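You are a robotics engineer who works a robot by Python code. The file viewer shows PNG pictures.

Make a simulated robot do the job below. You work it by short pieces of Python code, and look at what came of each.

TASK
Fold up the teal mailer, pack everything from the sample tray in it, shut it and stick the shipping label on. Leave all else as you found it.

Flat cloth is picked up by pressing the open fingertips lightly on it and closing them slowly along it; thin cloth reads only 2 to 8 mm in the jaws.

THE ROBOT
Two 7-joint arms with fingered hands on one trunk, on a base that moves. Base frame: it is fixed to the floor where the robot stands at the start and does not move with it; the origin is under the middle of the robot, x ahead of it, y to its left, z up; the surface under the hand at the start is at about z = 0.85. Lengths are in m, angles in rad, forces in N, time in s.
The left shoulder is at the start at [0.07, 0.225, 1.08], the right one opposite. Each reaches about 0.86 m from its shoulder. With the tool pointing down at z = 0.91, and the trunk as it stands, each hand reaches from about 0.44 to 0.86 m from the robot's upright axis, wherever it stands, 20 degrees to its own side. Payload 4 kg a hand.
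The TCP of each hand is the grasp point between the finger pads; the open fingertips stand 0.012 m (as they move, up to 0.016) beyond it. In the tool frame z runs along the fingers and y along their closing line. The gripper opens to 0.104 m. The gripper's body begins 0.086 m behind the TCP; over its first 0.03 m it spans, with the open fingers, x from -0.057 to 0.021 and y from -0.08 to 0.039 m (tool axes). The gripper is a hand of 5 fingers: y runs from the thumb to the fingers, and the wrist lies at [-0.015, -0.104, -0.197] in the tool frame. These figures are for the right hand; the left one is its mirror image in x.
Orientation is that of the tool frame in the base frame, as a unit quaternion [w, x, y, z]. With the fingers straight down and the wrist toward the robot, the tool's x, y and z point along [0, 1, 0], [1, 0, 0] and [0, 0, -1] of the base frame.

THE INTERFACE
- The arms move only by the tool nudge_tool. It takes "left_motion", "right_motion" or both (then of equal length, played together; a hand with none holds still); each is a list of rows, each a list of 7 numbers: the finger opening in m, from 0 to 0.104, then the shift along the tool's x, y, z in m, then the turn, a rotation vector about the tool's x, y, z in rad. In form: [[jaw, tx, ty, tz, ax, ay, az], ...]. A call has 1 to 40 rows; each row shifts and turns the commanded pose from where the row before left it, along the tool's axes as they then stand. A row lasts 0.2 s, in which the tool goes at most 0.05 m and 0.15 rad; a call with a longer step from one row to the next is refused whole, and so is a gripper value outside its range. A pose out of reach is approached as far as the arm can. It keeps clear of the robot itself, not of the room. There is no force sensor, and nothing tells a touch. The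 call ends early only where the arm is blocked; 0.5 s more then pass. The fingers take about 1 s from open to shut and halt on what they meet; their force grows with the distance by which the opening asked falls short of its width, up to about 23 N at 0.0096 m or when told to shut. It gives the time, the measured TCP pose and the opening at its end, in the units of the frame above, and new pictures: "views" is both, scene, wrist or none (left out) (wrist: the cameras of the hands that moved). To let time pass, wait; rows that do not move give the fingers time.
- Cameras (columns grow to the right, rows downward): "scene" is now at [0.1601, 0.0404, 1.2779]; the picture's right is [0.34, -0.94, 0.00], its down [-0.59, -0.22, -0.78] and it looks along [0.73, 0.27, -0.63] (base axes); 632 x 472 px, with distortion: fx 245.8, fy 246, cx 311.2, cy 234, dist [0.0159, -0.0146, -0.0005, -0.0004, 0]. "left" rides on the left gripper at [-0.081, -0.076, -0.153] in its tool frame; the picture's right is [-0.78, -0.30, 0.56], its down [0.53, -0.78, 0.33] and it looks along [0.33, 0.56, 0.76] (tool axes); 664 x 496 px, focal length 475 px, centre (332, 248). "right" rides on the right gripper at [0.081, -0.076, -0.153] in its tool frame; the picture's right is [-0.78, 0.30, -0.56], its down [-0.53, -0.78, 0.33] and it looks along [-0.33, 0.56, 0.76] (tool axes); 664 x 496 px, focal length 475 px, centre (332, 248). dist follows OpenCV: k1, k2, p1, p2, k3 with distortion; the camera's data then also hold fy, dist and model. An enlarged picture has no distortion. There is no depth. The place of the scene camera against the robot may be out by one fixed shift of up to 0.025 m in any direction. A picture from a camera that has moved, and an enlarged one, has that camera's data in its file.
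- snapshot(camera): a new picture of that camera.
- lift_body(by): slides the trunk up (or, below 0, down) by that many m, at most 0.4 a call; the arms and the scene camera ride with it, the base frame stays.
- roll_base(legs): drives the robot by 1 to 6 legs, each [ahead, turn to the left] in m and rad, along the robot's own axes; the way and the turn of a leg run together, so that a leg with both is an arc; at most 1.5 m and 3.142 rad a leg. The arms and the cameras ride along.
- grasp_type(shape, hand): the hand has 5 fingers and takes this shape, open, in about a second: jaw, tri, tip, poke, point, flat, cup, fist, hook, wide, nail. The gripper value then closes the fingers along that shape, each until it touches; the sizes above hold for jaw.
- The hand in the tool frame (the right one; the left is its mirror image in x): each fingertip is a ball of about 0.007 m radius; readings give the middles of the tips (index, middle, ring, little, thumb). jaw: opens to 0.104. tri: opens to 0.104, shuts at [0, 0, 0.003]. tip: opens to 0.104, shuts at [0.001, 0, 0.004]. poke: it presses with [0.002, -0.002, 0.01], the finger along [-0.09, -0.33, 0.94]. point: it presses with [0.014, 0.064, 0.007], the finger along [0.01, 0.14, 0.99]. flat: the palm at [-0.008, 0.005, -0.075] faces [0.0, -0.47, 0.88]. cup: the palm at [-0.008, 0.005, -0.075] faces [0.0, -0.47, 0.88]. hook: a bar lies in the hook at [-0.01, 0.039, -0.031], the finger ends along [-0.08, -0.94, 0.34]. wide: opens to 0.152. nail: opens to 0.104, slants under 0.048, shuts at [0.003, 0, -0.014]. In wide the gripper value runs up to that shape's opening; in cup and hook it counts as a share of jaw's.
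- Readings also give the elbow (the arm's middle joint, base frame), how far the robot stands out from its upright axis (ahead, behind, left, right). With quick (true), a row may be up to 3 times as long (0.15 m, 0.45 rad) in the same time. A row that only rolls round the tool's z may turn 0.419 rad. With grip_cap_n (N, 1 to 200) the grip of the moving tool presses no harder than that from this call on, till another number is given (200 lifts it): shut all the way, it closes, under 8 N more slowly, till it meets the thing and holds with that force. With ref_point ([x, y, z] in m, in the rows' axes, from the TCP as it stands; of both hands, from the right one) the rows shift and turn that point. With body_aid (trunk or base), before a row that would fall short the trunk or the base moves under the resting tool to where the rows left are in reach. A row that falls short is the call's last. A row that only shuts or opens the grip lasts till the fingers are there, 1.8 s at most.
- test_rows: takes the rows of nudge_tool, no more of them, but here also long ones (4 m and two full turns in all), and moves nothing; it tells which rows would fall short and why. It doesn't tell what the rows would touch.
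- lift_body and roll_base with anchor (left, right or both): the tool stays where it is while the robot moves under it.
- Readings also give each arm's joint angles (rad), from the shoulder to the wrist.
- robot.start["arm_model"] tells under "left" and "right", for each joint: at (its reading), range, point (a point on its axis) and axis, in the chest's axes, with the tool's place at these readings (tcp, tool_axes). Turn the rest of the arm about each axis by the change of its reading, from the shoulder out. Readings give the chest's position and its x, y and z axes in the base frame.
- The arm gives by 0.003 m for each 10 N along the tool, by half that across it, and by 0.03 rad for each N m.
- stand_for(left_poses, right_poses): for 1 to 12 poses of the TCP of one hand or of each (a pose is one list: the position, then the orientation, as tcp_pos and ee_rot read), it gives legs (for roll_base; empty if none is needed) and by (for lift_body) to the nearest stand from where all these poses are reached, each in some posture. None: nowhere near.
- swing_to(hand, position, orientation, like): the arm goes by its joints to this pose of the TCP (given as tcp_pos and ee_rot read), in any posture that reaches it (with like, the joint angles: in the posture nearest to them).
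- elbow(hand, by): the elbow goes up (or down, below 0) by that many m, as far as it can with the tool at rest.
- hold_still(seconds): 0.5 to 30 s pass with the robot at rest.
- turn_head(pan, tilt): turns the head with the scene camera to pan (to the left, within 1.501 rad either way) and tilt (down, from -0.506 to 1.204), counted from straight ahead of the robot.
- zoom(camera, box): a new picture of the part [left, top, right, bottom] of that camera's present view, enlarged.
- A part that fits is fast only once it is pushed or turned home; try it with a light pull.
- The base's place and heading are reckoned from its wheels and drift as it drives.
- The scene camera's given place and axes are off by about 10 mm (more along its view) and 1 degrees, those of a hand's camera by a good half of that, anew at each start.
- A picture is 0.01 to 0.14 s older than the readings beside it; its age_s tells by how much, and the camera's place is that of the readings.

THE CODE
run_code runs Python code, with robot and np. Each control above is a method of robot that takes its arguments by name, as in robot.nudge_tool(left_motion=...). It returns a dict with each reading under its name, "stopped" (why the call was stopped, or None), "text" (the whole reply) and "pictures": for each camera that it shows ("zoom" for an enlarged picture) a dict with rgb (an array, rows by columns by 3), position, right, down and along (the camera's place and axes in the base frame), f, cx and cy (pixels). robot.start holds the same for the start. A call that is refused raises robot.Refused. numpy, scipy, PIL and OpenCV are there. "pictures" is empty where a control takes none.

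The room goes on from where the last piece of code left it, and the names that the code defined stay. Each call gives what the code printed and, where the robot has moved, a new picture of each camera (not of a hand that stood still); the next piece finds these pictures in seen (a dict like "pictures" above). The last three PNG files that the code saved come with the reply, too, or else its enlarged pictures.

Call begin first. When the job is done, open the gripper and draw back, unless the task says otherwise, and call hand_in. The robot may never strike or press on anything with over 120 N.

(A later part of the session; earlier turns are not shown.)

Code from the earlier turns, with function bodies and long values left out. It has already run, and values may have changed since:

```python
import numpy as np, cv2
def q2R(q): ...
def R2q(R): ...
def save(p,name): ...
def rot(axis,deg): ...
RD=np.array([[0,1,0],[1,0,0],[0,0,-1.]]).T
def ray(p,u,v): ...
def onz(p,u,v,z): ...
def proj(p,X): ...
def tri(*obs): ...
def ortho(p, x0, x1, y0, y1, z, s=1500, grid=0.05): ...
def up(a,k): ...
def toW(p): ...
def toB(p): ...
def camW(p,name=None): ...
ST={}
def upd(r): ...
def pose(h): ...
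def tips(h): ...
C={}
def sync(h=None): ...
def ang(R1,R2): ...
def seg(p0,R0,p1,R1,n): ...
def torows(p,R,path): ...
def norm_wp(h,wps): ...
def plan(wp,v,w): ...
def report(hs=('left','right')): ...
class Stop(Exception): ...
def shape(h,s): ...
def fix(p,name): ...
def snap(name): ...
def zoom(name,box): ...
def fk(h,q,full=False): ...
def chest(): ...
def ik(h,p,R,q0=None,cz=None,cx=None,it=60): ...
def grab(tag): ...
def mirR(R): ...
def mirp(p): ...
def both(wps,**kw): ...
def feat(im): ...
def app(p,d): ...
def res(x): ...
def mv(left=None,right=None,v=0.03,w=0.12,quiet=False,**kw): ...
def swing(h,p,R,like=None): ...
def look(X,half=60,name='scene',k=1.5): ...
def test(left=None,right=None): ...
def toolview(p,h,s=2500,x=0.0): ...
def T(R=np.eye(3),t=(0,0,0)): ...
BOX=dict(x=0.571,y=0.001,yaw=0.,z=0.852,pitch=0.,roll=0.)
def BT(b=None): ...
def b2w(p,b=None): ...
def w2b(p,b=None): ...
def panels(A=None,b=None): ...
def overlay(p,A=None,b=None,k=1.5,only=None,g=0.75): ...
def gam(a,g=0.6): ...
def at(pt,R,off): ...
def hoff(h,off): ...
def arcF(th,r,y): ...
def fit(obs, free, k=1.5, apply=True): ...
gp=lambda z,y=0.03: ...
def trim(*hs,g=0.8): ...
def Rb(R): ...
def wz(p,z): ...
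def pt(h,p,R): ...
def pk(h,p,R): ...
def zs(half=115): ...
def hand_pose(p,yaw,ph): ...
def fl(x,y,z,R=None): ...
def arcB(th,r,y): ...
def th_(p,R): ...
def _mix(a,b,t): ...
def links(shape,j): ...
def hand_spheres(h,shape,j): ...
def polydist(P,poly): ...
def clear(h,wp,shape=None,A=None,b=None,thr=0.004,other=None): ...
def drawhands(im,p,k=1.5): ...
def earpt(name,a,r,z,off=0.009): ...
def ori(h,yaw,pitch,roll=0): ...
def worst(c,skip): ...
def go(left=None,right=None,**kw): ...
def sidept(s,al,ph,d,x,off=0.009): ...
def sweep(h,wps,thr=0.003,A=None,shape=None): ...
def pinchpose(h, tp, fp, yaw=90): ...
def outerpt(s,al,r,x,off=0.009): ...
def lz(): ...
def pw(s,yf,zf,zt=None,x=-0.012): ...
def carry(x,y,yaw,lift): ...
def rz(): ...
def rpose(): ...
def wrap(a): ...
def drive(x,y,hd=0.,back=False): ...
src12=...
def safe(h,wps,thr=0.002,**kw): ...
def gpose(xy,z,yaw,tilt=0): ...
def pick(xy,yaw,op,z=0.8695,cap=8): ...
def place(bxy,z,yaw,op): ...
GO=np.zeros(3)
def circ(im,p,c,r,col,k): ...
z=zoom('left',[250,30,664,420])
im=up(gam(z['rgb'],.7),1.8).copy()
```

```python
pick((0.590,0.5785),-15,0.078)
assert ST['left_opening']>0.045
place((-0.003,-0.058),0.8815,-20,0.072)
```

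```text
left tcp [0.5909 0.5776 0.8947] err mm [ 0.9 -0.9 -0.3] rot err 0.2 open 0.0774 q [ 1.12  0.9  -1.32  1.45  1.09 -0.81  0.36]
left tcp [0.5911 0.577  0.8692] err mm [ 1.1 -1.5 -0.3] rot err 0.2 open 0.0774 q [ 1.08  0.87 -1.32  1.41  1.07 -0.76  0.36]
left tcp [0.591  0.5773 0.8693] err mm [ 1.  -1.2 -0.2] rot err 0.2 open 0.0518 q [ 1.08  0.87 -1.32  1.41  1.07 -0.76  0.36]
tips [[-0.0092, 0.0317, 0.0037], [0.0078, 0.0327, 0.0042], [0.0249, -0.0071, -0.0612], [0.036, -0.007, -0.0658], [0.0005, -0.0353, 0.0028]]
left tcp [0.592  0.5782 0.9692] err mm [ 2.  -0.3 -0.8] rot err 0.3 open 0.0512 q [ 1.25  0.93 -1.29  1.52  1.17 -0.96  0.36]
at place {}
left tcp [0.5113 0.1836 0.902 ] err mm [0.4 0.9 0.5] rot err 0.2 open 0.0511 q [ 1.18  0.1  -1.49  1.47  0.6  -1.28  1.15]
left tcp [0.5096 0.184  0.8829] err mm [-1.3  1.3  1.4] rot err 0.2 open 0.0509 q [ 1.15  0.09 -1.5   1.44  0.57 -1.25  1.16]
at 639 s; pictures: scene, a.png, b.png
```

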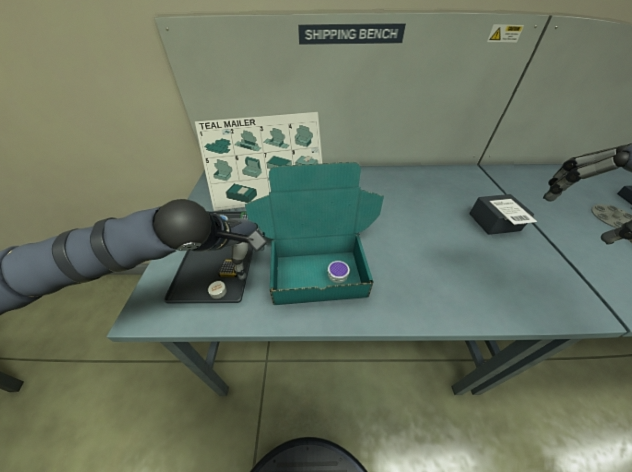

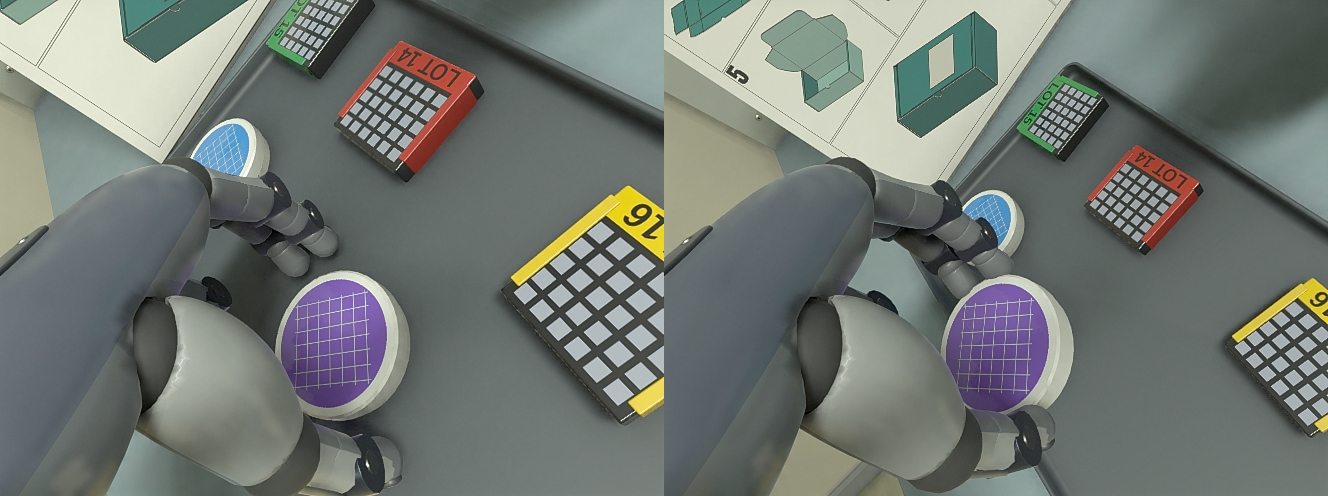

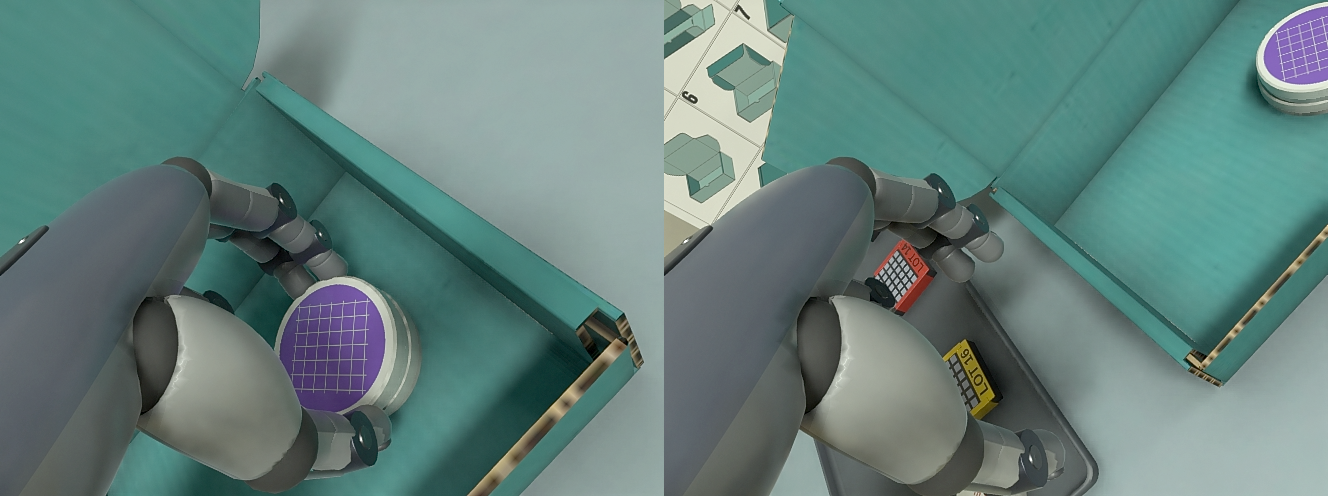

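```python
for yw in (-30,-45,-60,-75): print(yw,clear('left',gpose(b2w([-0.003,0.062,0])[:2],0.8695,yw+BOX['yaw'])+(0.055,),thr=0.01))
pick((0.460,0.5115),-70,0.058,z=0.8705)
assert ST['left_opening']>0.028
place((-0.003,0.062),0.8692,-55,0.054)
```

```text
-30 {'base:itip': 5.5, 'base:mtip': 5.0, 'base:ttip': 6.0, 'table:itip': 8.0, 'table:mtip': 7.5, 'table:ttip': 8.5}
-45 {'base:itip': 5.5, 'base:mtip': 5.0, 'base:ttip': 6.0, 'table:itip': 8.0, 'table:mtip': 7.5, 'table:ttip': 8.5}
-60 {'base:itip': 5.5, 'base:mtip': 5.0, 'base:ttip': 6.0, 'table:itip': 8.0, 'table:mtip': 7.5, 'table:ttip': 8.5}
-75 {'base:itip': 5.5, 'base:mtip': 5.0, 'base:ttip': 6.0, 'table:itip': 8.0, 'table:mtip': 7.5, 'table:ttip': 8.5}
left tcp [0.4607 0.5113 0.8958] err mm [ 0.7 -0.2  0.8] rot err 0.3 open 0.0578 q [ 1.08  1.04 -1.33  1.7   1.73 -0.9  -0.75]
left tcp [0.4603 0.5125 0.8698] err mm [ 0.3  1.  -0.7] rot err 0.1 open 0.0578 q [ 1.03  1.02 -1.34  1.67  1.72 -0.86 -0.79]
left tcp [0.4603 0.5126 0.8701] err mm [ 0.3  1.1 -0.4] rot err 0.3 open 0.0355 q [ 1.04  1.02 -1.34  1.67  1.72 -0.86 -0.79]
tips [[-0.0094, 0.024, 0.0041], [0.0088, 0.0241, 0.0038], [0.025, -0.0075, -0.0602], [0.0366, -0.0076, -0.0661], [0.0, -0.0246, 0.0035]]
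left tcp [0.4602 0.5113 0.9712] err mm [ 0.2 -0.2  1.2] rot err 0.3 open 0.0355 q [ 1.2   1.08 -1.27  1.78  1.77 -1.04 -0.66]
at place {}
left tcp [0.5043 0.3019 0.8901] err mm [ 2.5 -0.5  0.9] rot err 0.2 open 0.0355 q [ 1.15  0.52 -1.44  1.65  1.04 -0.89  0.28]
left tcp [0.5027 0.3009 0.8698] err mm [ 1.  -1.5  0.6] rot err 0.2 open 0.0355 q [ 1.14  0.52 -1.47  1.62  1.02 -0.85  0.28]
at 659 s; pictures: scene, left, a.png, b.png
```

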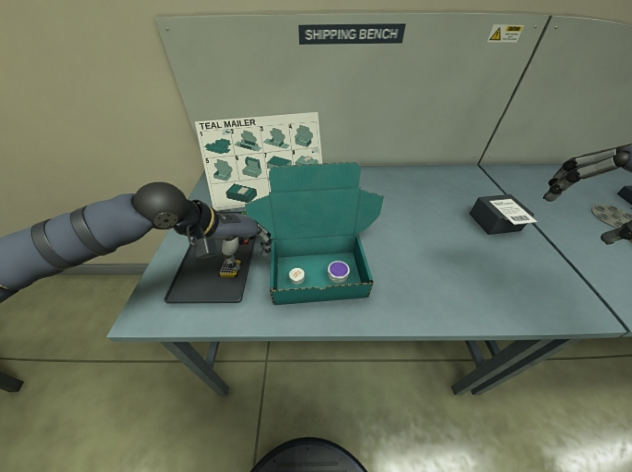

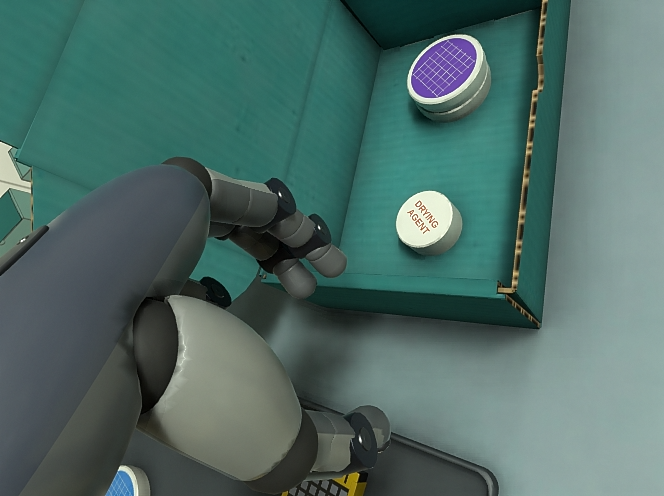

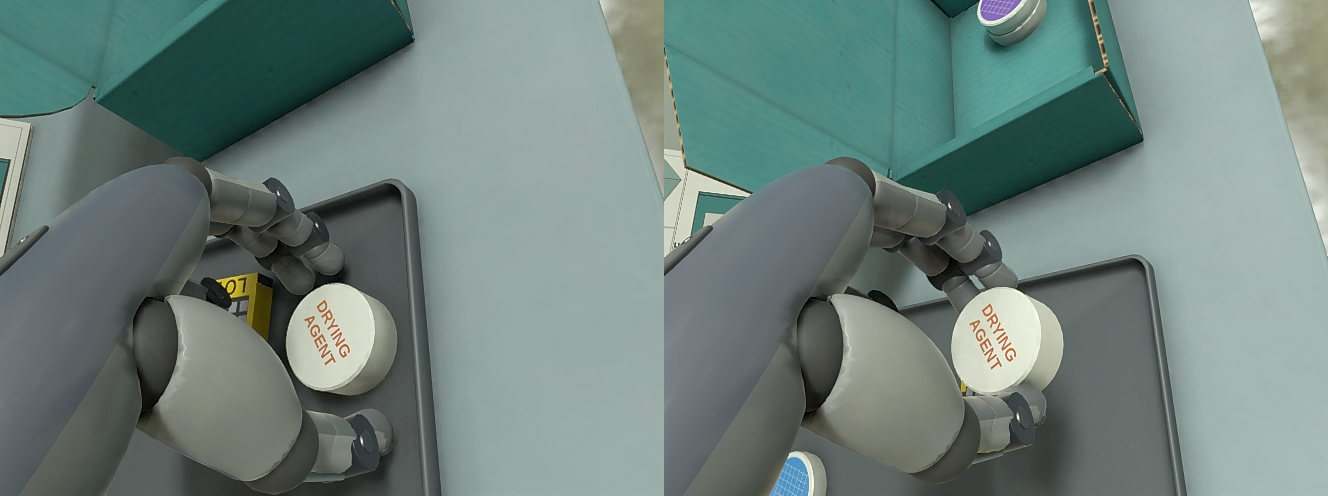

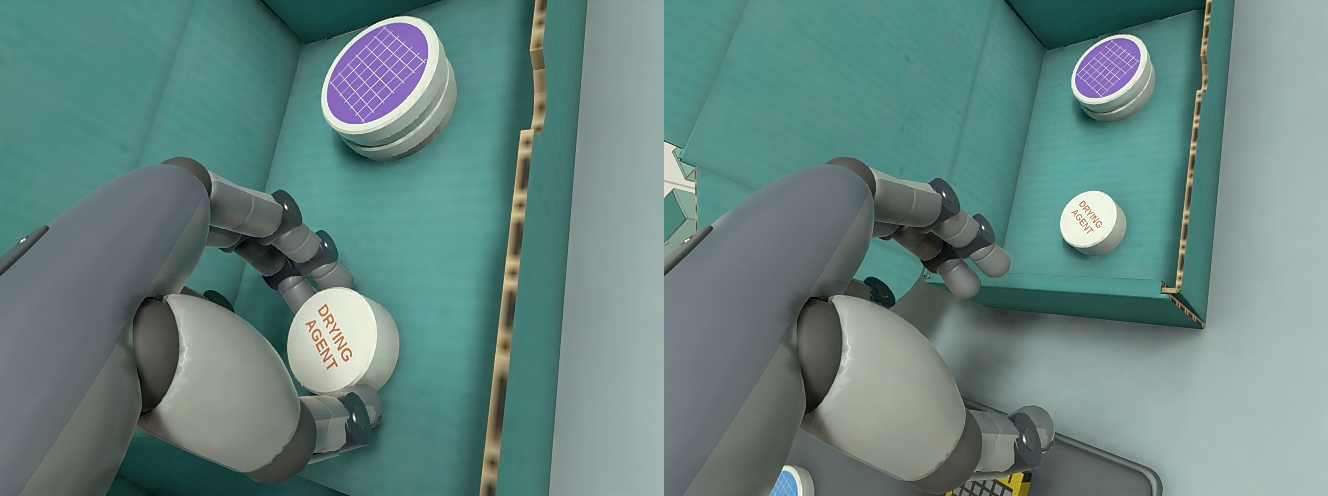

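```python
RLs=ori('left',90,0)
safe('left',[(b2w([-0.03,0.13,0.13]),ori('left',70,0),0.04),(b2w([-0.012,0.1205,0.12]),RLs)]); trim('left')
go(left=[(b2w([-0.012,0.1205,0.048]),RLs)],v=0.015)
go(left=[(None,None,0.0)],grip_cap_n=12)
G=np.linalg.inv(BT())@T(C['left'][1],C['left'][0])
go(left=[carry(0.52,0.18,0,0.002),carry(0.52,0.18,0,0.0)],v=0.006,w=0.03)
go(left=[(None,None,0.04),None])
BOX.update(x=0.52,y=0.18,yaw=0)
safe('left',[(C['left'][0]+[0,0,0.08],None),([0.42,0.52,1.02],rot('z',-40)@RD)],quiet=True)
p=zs(130); save(overlay(p),'b.png')
```

```text
left tcp [0.4905 0.3602 0.9733] err mm [2.2 0.1 1.3] rot err 0.4 open 0.0397 q [ 1.27  0.64 -1.3   1.57  1.73 -1.14 -0.7 ]
left tcp [0.4871 0.3595 0.9724] err mm [-1.3 -0.5  0.4] rot err 0.4 open 0.0397 q [ 1.27  0.64 -1.3   1.58  1.72 -1.12 -0.68]
left tcp [0.4867 0.3602 0.9016] err mm [-1.6  0.2  1.6] rot err 0.3 open 0.0397 q [ 1.15  0.62 -1.35  1.52  1.67 -1.02 -0.77]
left tcp [0.4864 0.3605 0.9014] err mm [-2.   0.5  1.4] rot err 0.4 open 0.0053 q [ 1.15  0.62 -1.35  1.52  1.67 -1.02 -0.77]
left tcp [0.5068 0.3008 0.9006] err mm [-1.2  0.3  0.6] rot err 0.4 open 0.0053 q [ 1.18  0.42 -1.35  1.33  1.67 -1.07 -0.83]
left tcp [0.5068 0.3011 0.9006] err mm [-1.2  0.6  0.6] rot err 0.4 open 0.0401 q [ 1.18  0.42 -1.35  1.33  1.67 -1.07 -0.83]
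at 672 s; pictures: scene, left, b.png
```

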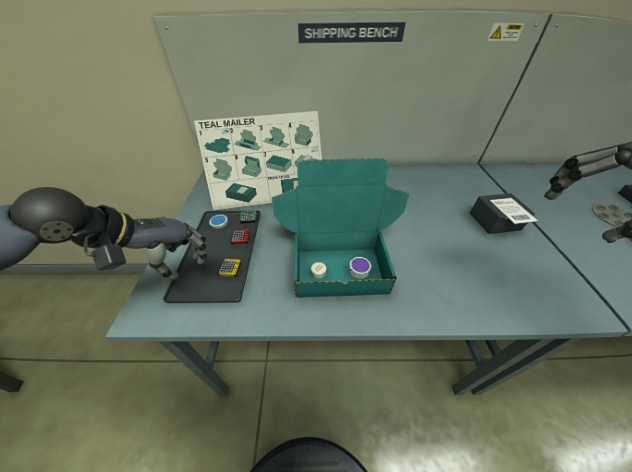

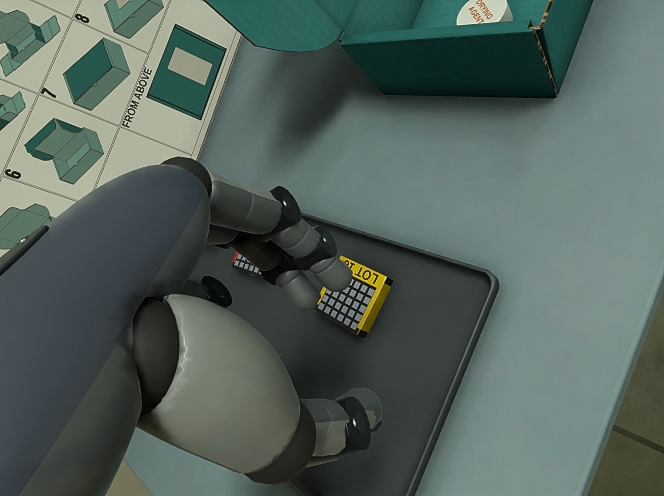

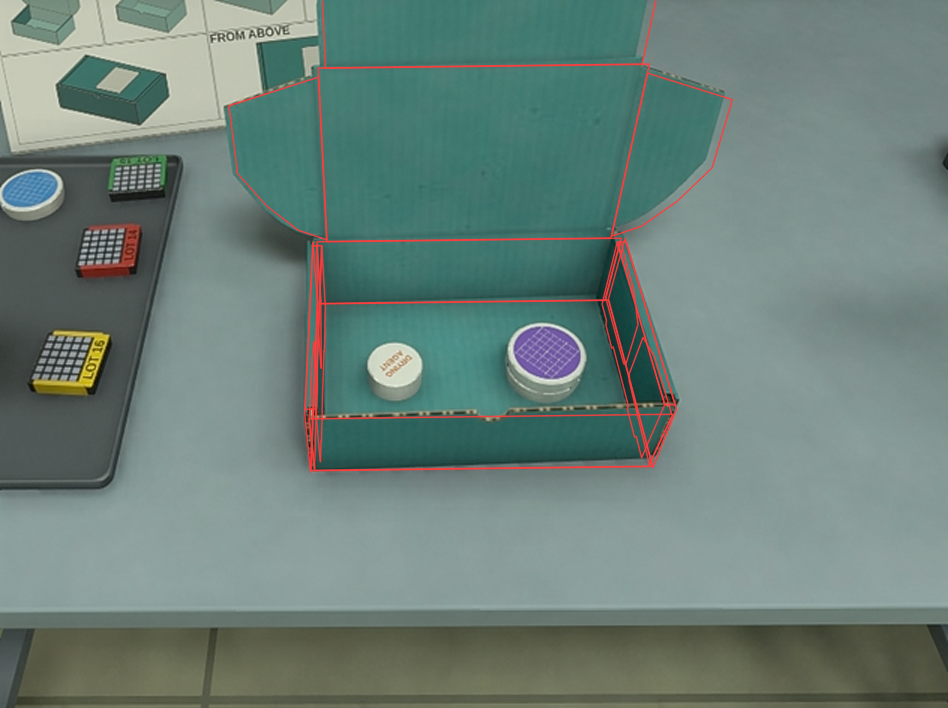

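```python
fit([(p,'base',3,316,469),(p,'base',0,656,459),(p,'F',2,676,404),(p,'F',1,309,417),(p,'lid',2,312,67),(p,'lid',1,643,58),(p,'lid',0,608,234)],['x','y','yaw','B','lid','F'])
pq=snap('scene'); print(w2b(onz(p,546/1.5,352/1.5,0.882)),w2b(onz(p,395/1.5,363/1.5,0.873)))
pick((0.530,0.4955),-5.5,0.068,z=0.8685)
assert ST['left_opening']>0.038
place((-0.003,0.007),0.8672,-2,0.064)
```

```text
{'x': 522.9, 'y': 179.5, 'yaw': 1.6, 'B': 90.4, 'lid': -6.0, 'F': 87.8} res [-2.  2. -2. -1. -2.  0.  4.  0.  3.  0.  0. -0. -1.  0.]
[-0.003  -0.0548  0.03  ] [-0.0017  0.0608  0.021 ]
left tcp [0.5296 0.4948 0.896 ] err mm [-0.4 -0.7  1. ] rot err 0.3 open 0.0674 q [ 1.1   0.87 -1.38  1.8   0.71 -1.05  0.97]
left tcp [0.528  0.4957 0.8679] err mm [-2.   0.2 -0.6] rot err 0.3 open 0.0674 q [ 1.07  0.86 -1.42  1.76  0.67 -1.    1.  ]
left tcp [0.5283 0.4957 0.8679] err mm [-1.7  0.2 -0.6] rot err 0.3 open 0.0461 q [ 1.07  0.86 -1.42  1.76  0.67 -1.    1.  ]
tips [[-0.0086, 0.031, 0.0035], [0.0082, 0.0303, 0.004], [0.0245, -0.0067, -0.0607], [0.0362, -0.0068, -0.0657], [-0.0008, -0.0334, 0.003]]
left tcp [0.5276 0.496  0.97  ] err mm [-2.4  0.5  0. ] rot err 0.3 open 0.0469 q [ 1.24  0.91 -1.34  1.88  0.87 -1.18  0.93]
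at place {'base:itip': 3.2, 'base:mtip': 2.7, 'base:ttip': 3.7}
left tcp [0.5195 0.1866 0.8869] err mm [-0.2  0.2 -0.3] rot err 0.2 open 0.0469 q [ 1.18  0.02 -1.52  1.38  0.54 -1.4   1.41]
left tcp [0.518  0.1854 0.8676] err mm [-1.7 -1.   0.4] rot err 0.2 open 0.0469 q [ 1.15  0.02 -1.54  1.35  0.51 -1.37  1.41]
at 692 s; pictures: scene, left, a.png, b.png
```

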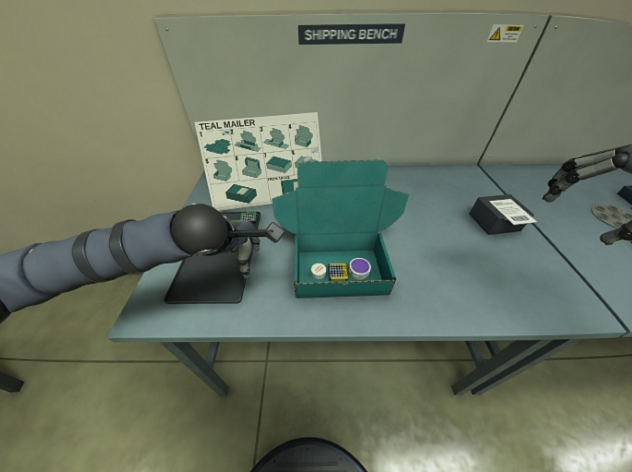

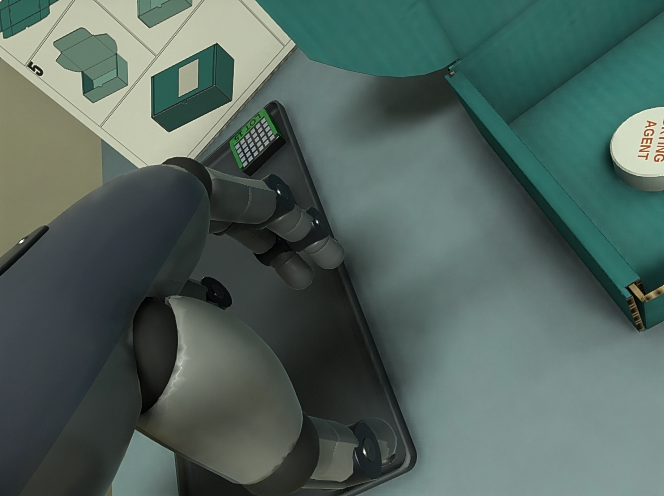

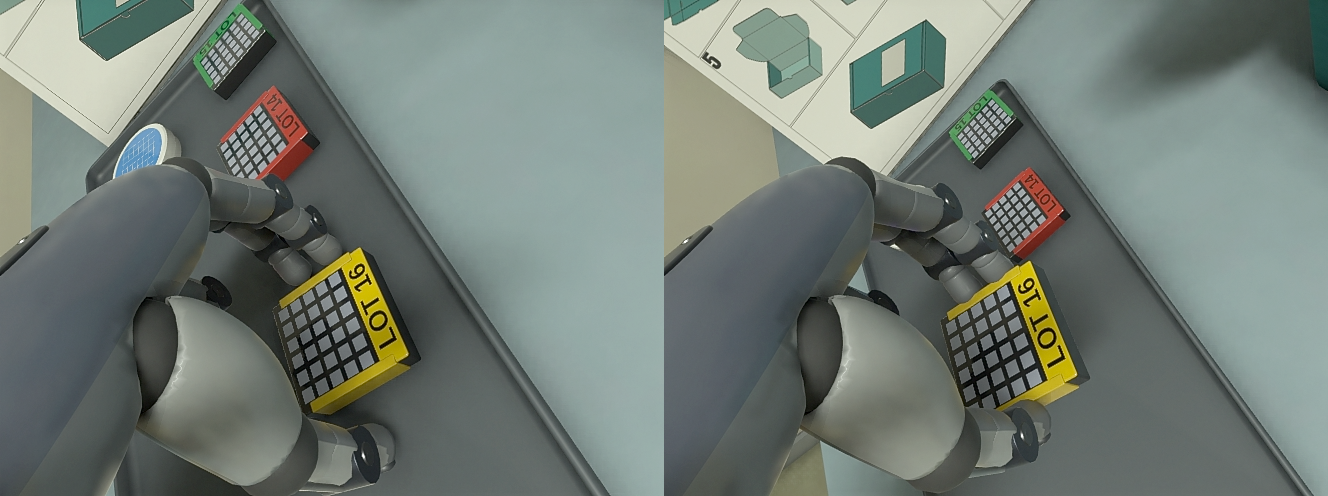

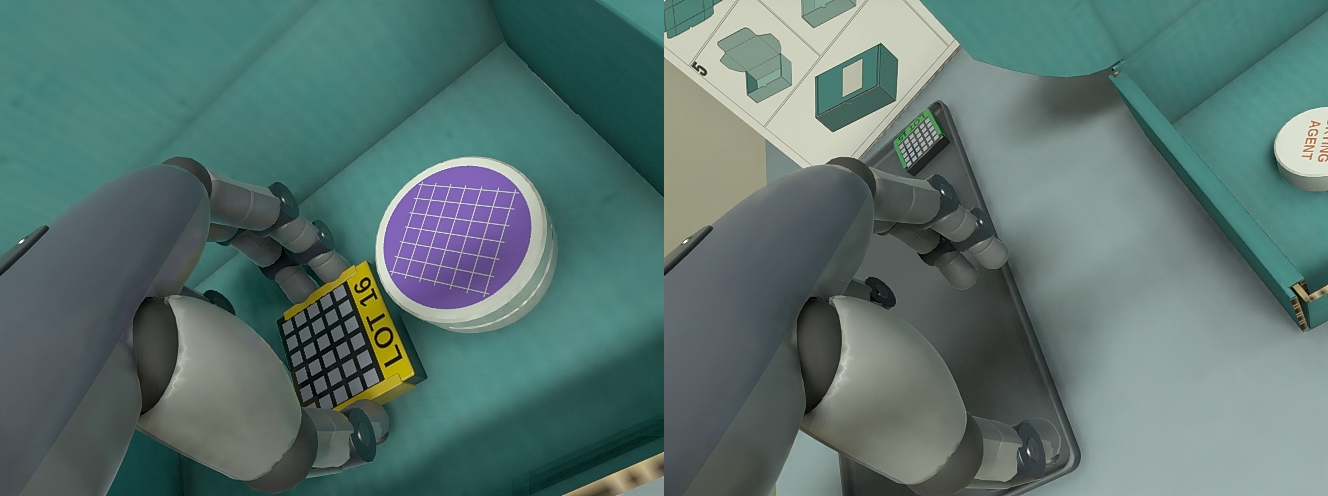

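```python
pick((0.653,0.4905),3,0.068,z=0.8685)
assert ST['left_opening']>0.038
place((-0.003,0.007),0.879,-2,0.064)
```

```text
left tcp [0.6524 0.4907 0.8949] err mm [-0.6  0.2 -0.1] rot err 0.3 open 0.0669 q [ 1.2   0.56 -1.35  1.24  0.79 -1.02  0.86]
left tcp [0.6535 0.4887 0.8689] err mm [ 0.5 -1.8  0.4] rot err 0.4 open 0.0669 q [ 1.17  0.54 -1.38  1.18  0.78 -0.96  0.87]
left tcp [0.6533 0.4887 0.8689] err mm [ 0.3 -1.8  0.4] rot err 0.1 open 0.0462 q [ 1.17  0.54 -1.38  1.18  0.78 -0.96  0.87]
tips [[-0.0091, 0.0303, 0.0038], [0.0079, 0.0299, 0.0037], [0.0255, -0.007, -0.0616], [0.0359, -0.0063, -0.0672], [0.0005, -0.0327, 0.0031]]
left tcp [0.6528 0.489  0.9699] err mm [-0.2 -1.5 -0.1] rot err 0.2 open 0.0463 q [ 1.31  0.59 -1.32  1.31  0.88 -1.14  0.82]
at place {}
left tcp [0.5201 0.1863 0.8984] err mm [ 0.3 -0.1 -0.6] rot err 0.4 open 0.0458 q [ 1.19  0.03 -1.5   1.39  0.55 -1.43  1.39]
left tcp [0.5211 0.1855 0.8797] err mm [ 1.4 -0.9  0.7] rot err 0.4 open 0.0458 q [ 1.16  0.02 -1.51  1.35  0.52 -1.4   1.39]
at 715 s; pictures: scene, left, a.png, b.png
```

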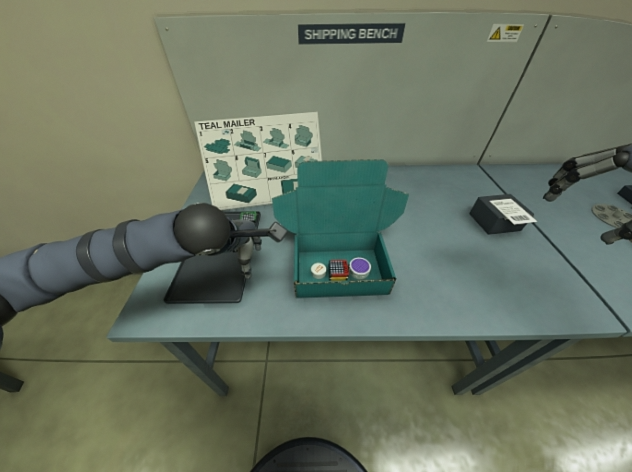

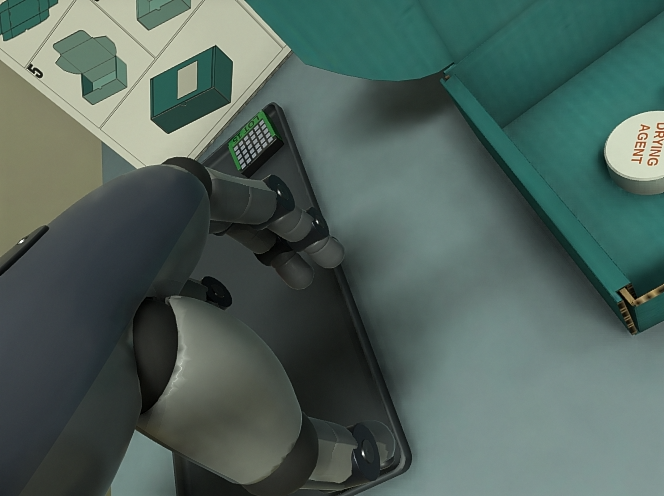

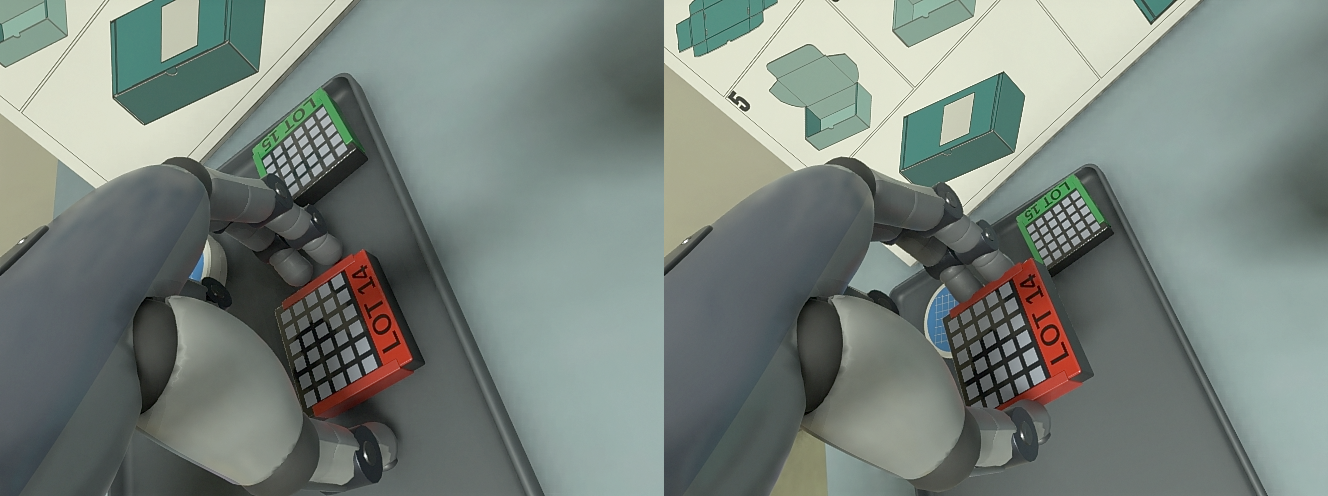

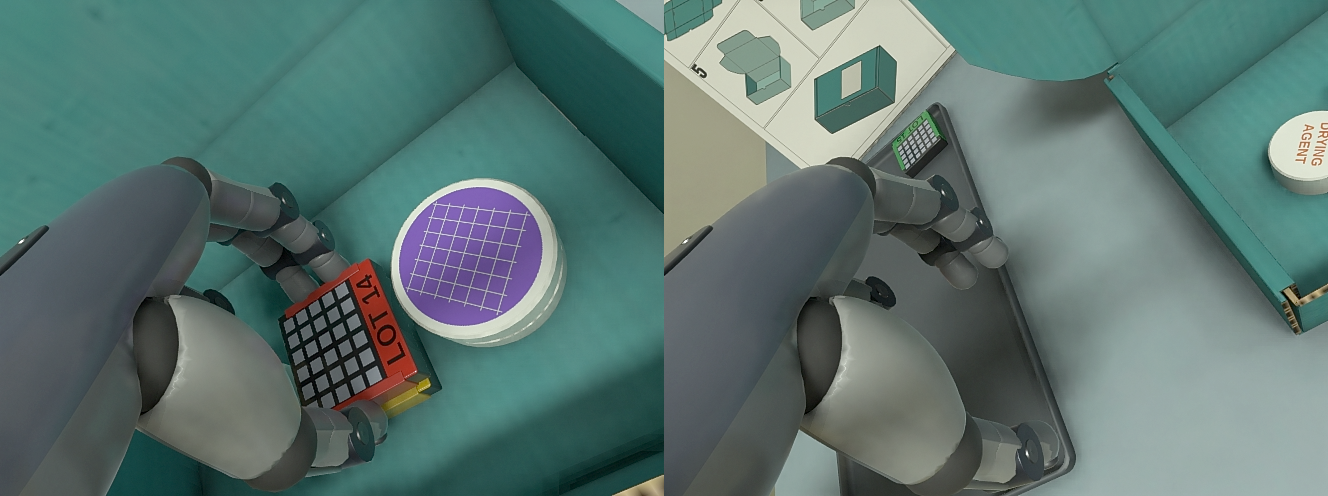

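```python
import inspect
report()
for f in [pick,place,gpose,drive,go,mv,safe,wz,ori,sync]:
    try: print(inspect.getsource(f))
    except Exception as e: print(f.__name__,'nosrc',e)
p=snap('scene'); save(overlay(p),'a.png')
```

```text
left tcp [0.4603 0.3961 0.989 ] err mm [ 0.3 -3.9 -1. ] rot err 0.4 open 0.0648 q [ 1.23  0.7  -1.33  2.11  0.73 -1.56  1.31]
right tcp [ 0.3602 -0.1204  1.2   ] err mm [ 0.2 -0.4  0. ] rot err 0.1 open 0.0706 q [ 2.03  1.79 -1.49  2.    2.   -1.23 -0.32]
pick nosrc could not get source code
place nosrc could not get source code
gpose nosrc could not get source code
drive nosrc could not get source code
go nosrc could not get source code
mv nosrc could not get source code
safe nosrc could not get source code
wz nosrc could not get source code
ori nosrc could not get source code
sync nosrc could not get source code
at 715 s; pictures: a.png
```

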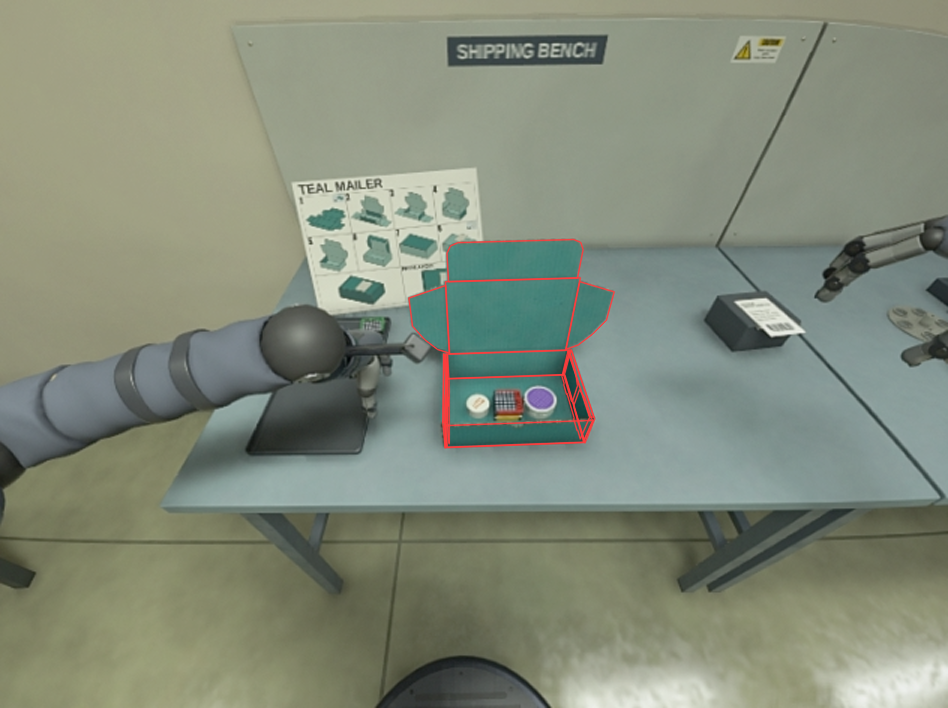

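```python
safe('left',[gpose((0.46,0.53),1.0,-30)+(0.078,)],quiet=True)
r=upd(robot.roll_base(legs=[[0.07,0]])); print(r['stopped'],rpose()); sync(); report()
print(test(left=[gpose((0.730,0.5765),0.97,-55),gpose((0.730,0.5765),0.8695,-55)]))
print(test(left=[gpose((0.751,0.4815),0.97,0),gpose((0.751,0.4815),0.8685,0)]))
p=look([0.73,0.54,0.86],half=50); save(up(gam(p['rgb'],.7),1.3),'a.png')
```

```text
None (np.float64(0.018056923733928937), np.float64(0.2838042767564771), 0.011999999999999983)
left tcp [0.5288 0.5283 1.0001] err mm [0. 0. 0.] rot err 0.0 open 0.0788 q [ 1.22  1.18 -1.26  2.04  1.23 -1.    0.36]
right tcp [ 0.4278 -0.119   1.2008] err mm [0. 0. 0.] rot err 0.0 open 0.0706 q [ 2.03  1.79 -1.49  2.    2.   -1.23 -0.32]
['every row is in reach']
['every row is in reach']
at 718 s; pictures: scene, right, left, a.png
```

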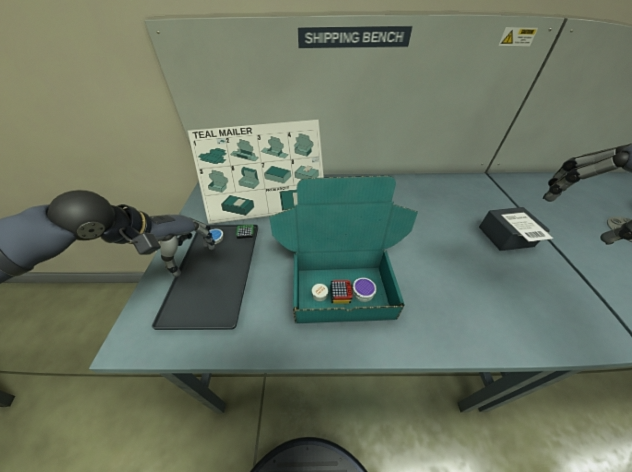

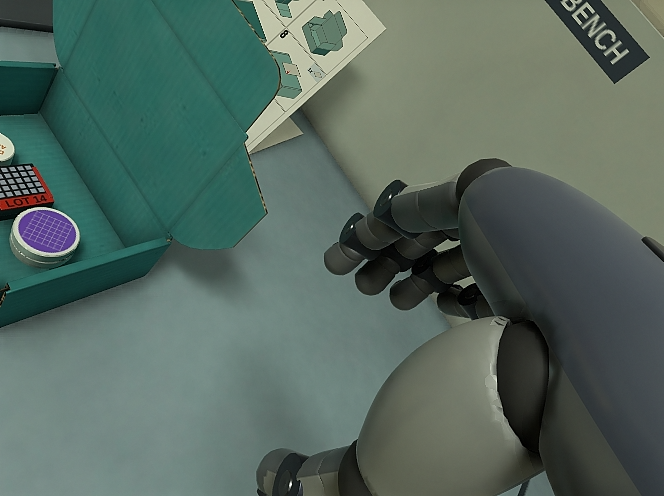

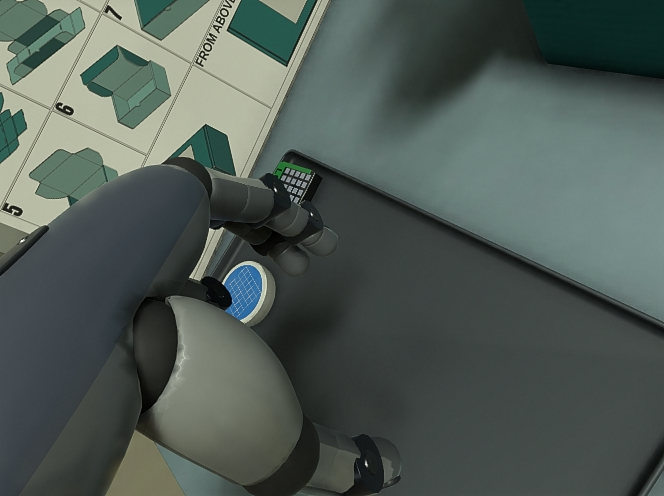

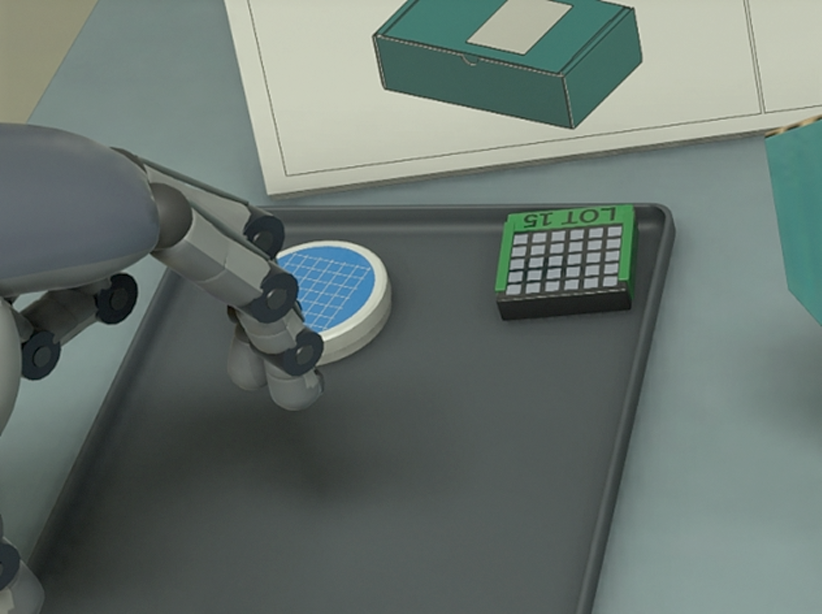

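```python
safe('left',[gpose((0.56,0.56),1.0,-30)],quiet=True)
pl=snap('left'); p=look([0.73,0.54,0.86],half=50)
a=ortho(p,0.66,0.86,0.42,0.66,0.869,2500,0.02); b=ortho(pl,0.66,0.86,0.42,0.66,0.869,2500,0.02)
save(gam(np.hstack([a,b]),.7),'a.png')
save(overlay(zs()),'b.png')
```

```text
at 719 s; pictures: scene, left, a.png, b.png
```

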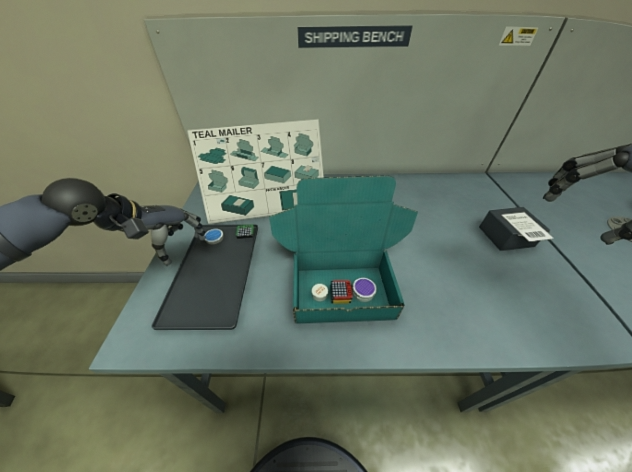

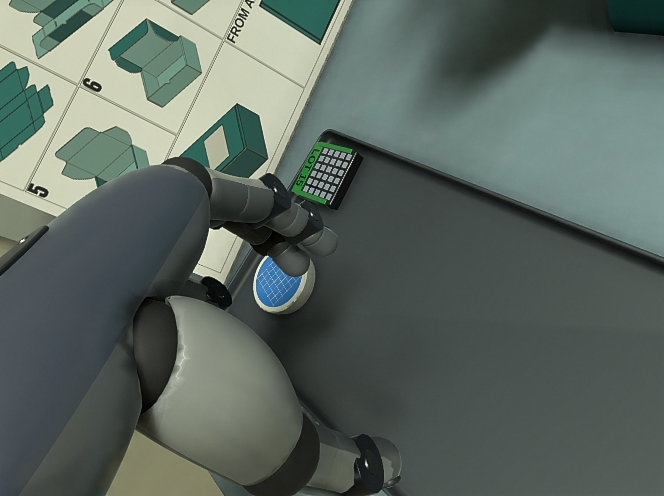

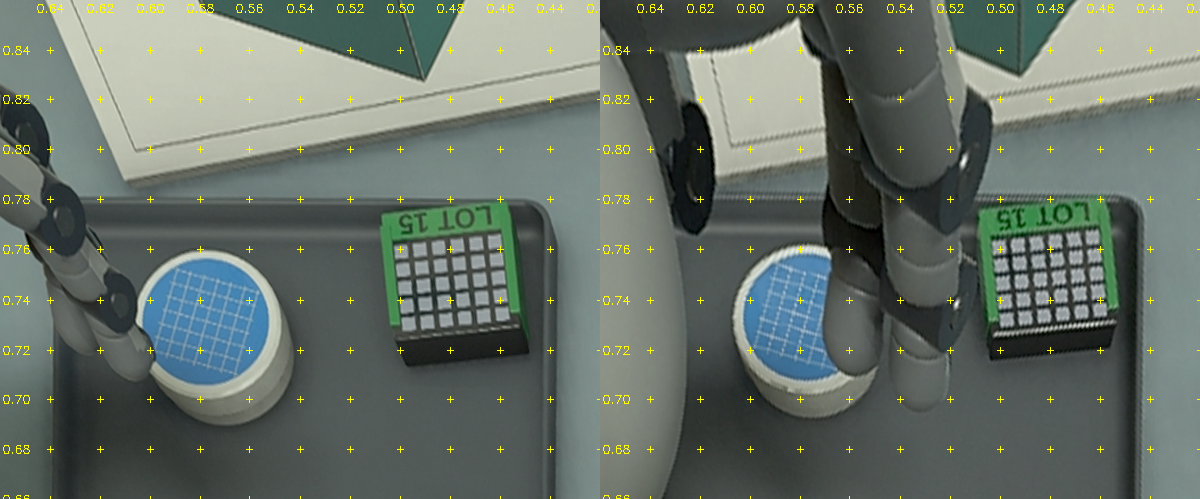

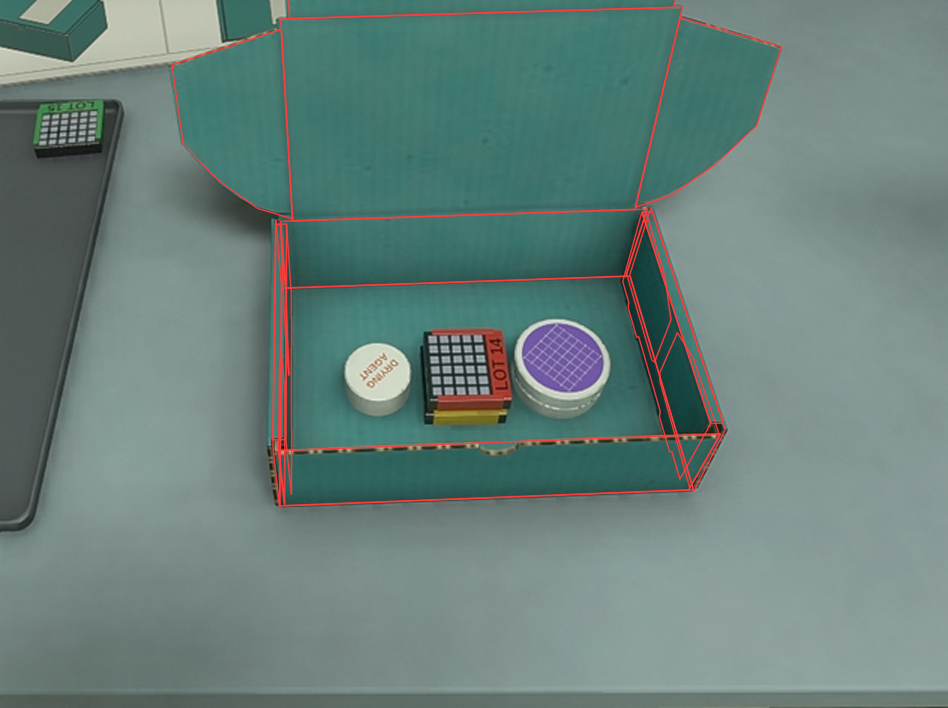

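```python
def pick2(xy,yaw,op,z=0.8695,cap=8):
    safe('left',[gpose((xy[0]-0.05,xy[1]),0.97,yaw)+(op,),gpose(xy,0.94,yaw),gpose(xy,0.895,yaw)],quiet=True); trim('left')
    go(left=[gpose(xy,z,yaw)],v=0.007)
    a=snap('left')
    go(left=[(None,None,0.0)],grip_cap_n=cap); print('tips',ST['left_fingertips'])
    go(left=[gpose(xy,z+0.02,yaw)],v=0.006,quiet=True); go(left=[gpose((xy[0]-0.04,xy[1]),0.97,yaw)],v=0.02)
    save(gam(np.hstack([a['rgb'],snap('left')['rgb']]),.7),'a.png')
pick2((0.7325,0.5772),-60,0.078)
```

```text
left tcp [0.7323 0.5759 0.8954] err mm [-0.2 -1.3  0.4] rot err 0.2 open 0.0788 q [ 1.3   0.34 -1.13  0.21  1.82 -1.22 -1.39]
['left hand would fall short: row 1 (row 1: the arm is stretched; short by 0.026 m and 0.0 rad; the last pose is in reach with the trunk moved by -0.05 m; with body_aid the robot looks for a place from which the rows are in reach)']
Traceback (most recent call last):
  File "code102", line 8, in <module>
    pick2((0.7325,0.5772),-60,0.078)
    ~~~~~^^^^^^^^^^^^^^^^^^^^^^^^^^^
  File "code102", line 3, in pick2
    go(left=[gpose(xy,z,yaw)],v=0.007)
    ~~^^^^^^^^^^^^^^^^^^^^^^^^^^^^^^^^
Stop: not in reach
at 722 s; pictures: scene, left
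```

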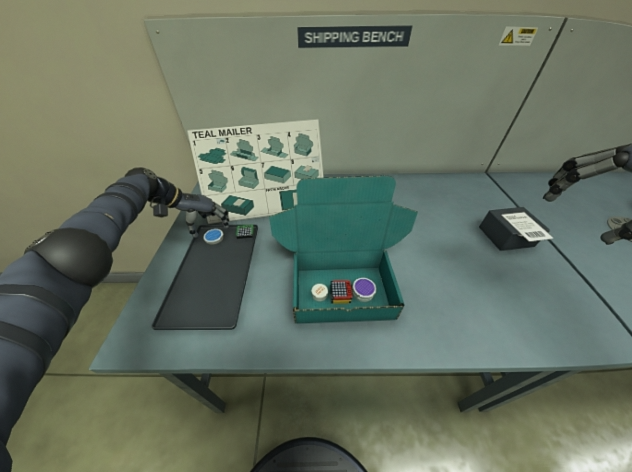

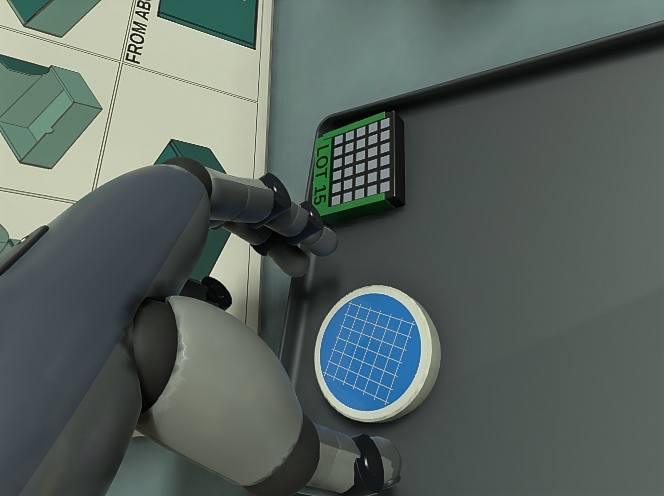

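```python
go(left=[gpose((0.72,0.5772),0.95,-60),gpose((0.66,0.57),1.06,-60)],quiet=True)
r=upd(robot.lift_body(by=-0.08)); sync(); report(); print(chest()[0])
print(test(left=[gpose((0.7325,0.5772),0.94,-60),gpose((0.7325,0.5772),0.8695,-60)]))
pick2((0.7325,0.5772),-60,0.078)
```

```text
left tcp [0.6631 0.5705 0.98  ] err mm [0. 0. 0.] rot err 0.0 open 0.0788 q [ 1.4   0.81 -1.17  1.16  1.79 -1.3  -0.77]
right tcp [ 0.429  -0.1197  1.1208] err mm [0. 0. 0.] rot err 0.0 open 0.0706 q [ 2.05  1.79 -1.52  2.01  2.   -1.23 -0.33]
[0.0208 0.2829 1.1526]
['every row is in reach']
left tcp [0.7321 0.5786 0.8952] err mm [-0.4  1.4  0.2] rot err 0.1 open 0.0788 q [ 1.36  0.48 -1.13  0.5   1.76 -1.28 -1.16]
left tcp [0.7322 0.5789 0.8691] err mm [-0.3  1.7 -0.4] rot err 0.1 open 0.0788 q [ 1.33  0.46 -1.11  0.46  1.76 -1.26 -1.21]
left tcp [0.7322 0.5787 0.8692] err mm [-0.3  1.5 -0.3] rot err 0.1 open 0.0545 q [ 1.33  0.46 -1.11  0.46  1.76 -1.26 -1.21]
tips [[-0.0094, 0.0318, 0.0043], [0.009, 0.0319, 0.0041], [0.0251, -0.0073, -0.0562], [0.0364, -0.0089, -0.0624], [-0.0002, -0.0377, 0.0025]]
left tcp [0.6928 0.5776 0.9691] err mm [ 0.3  0.4 -0.9] rot err 0.3 open 0.0510 q [ 1.41  0.7  -1.14  0.94  1.77 -1.34 -0.88]
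at 733 s; pictures: scene, right, left, a.png
```

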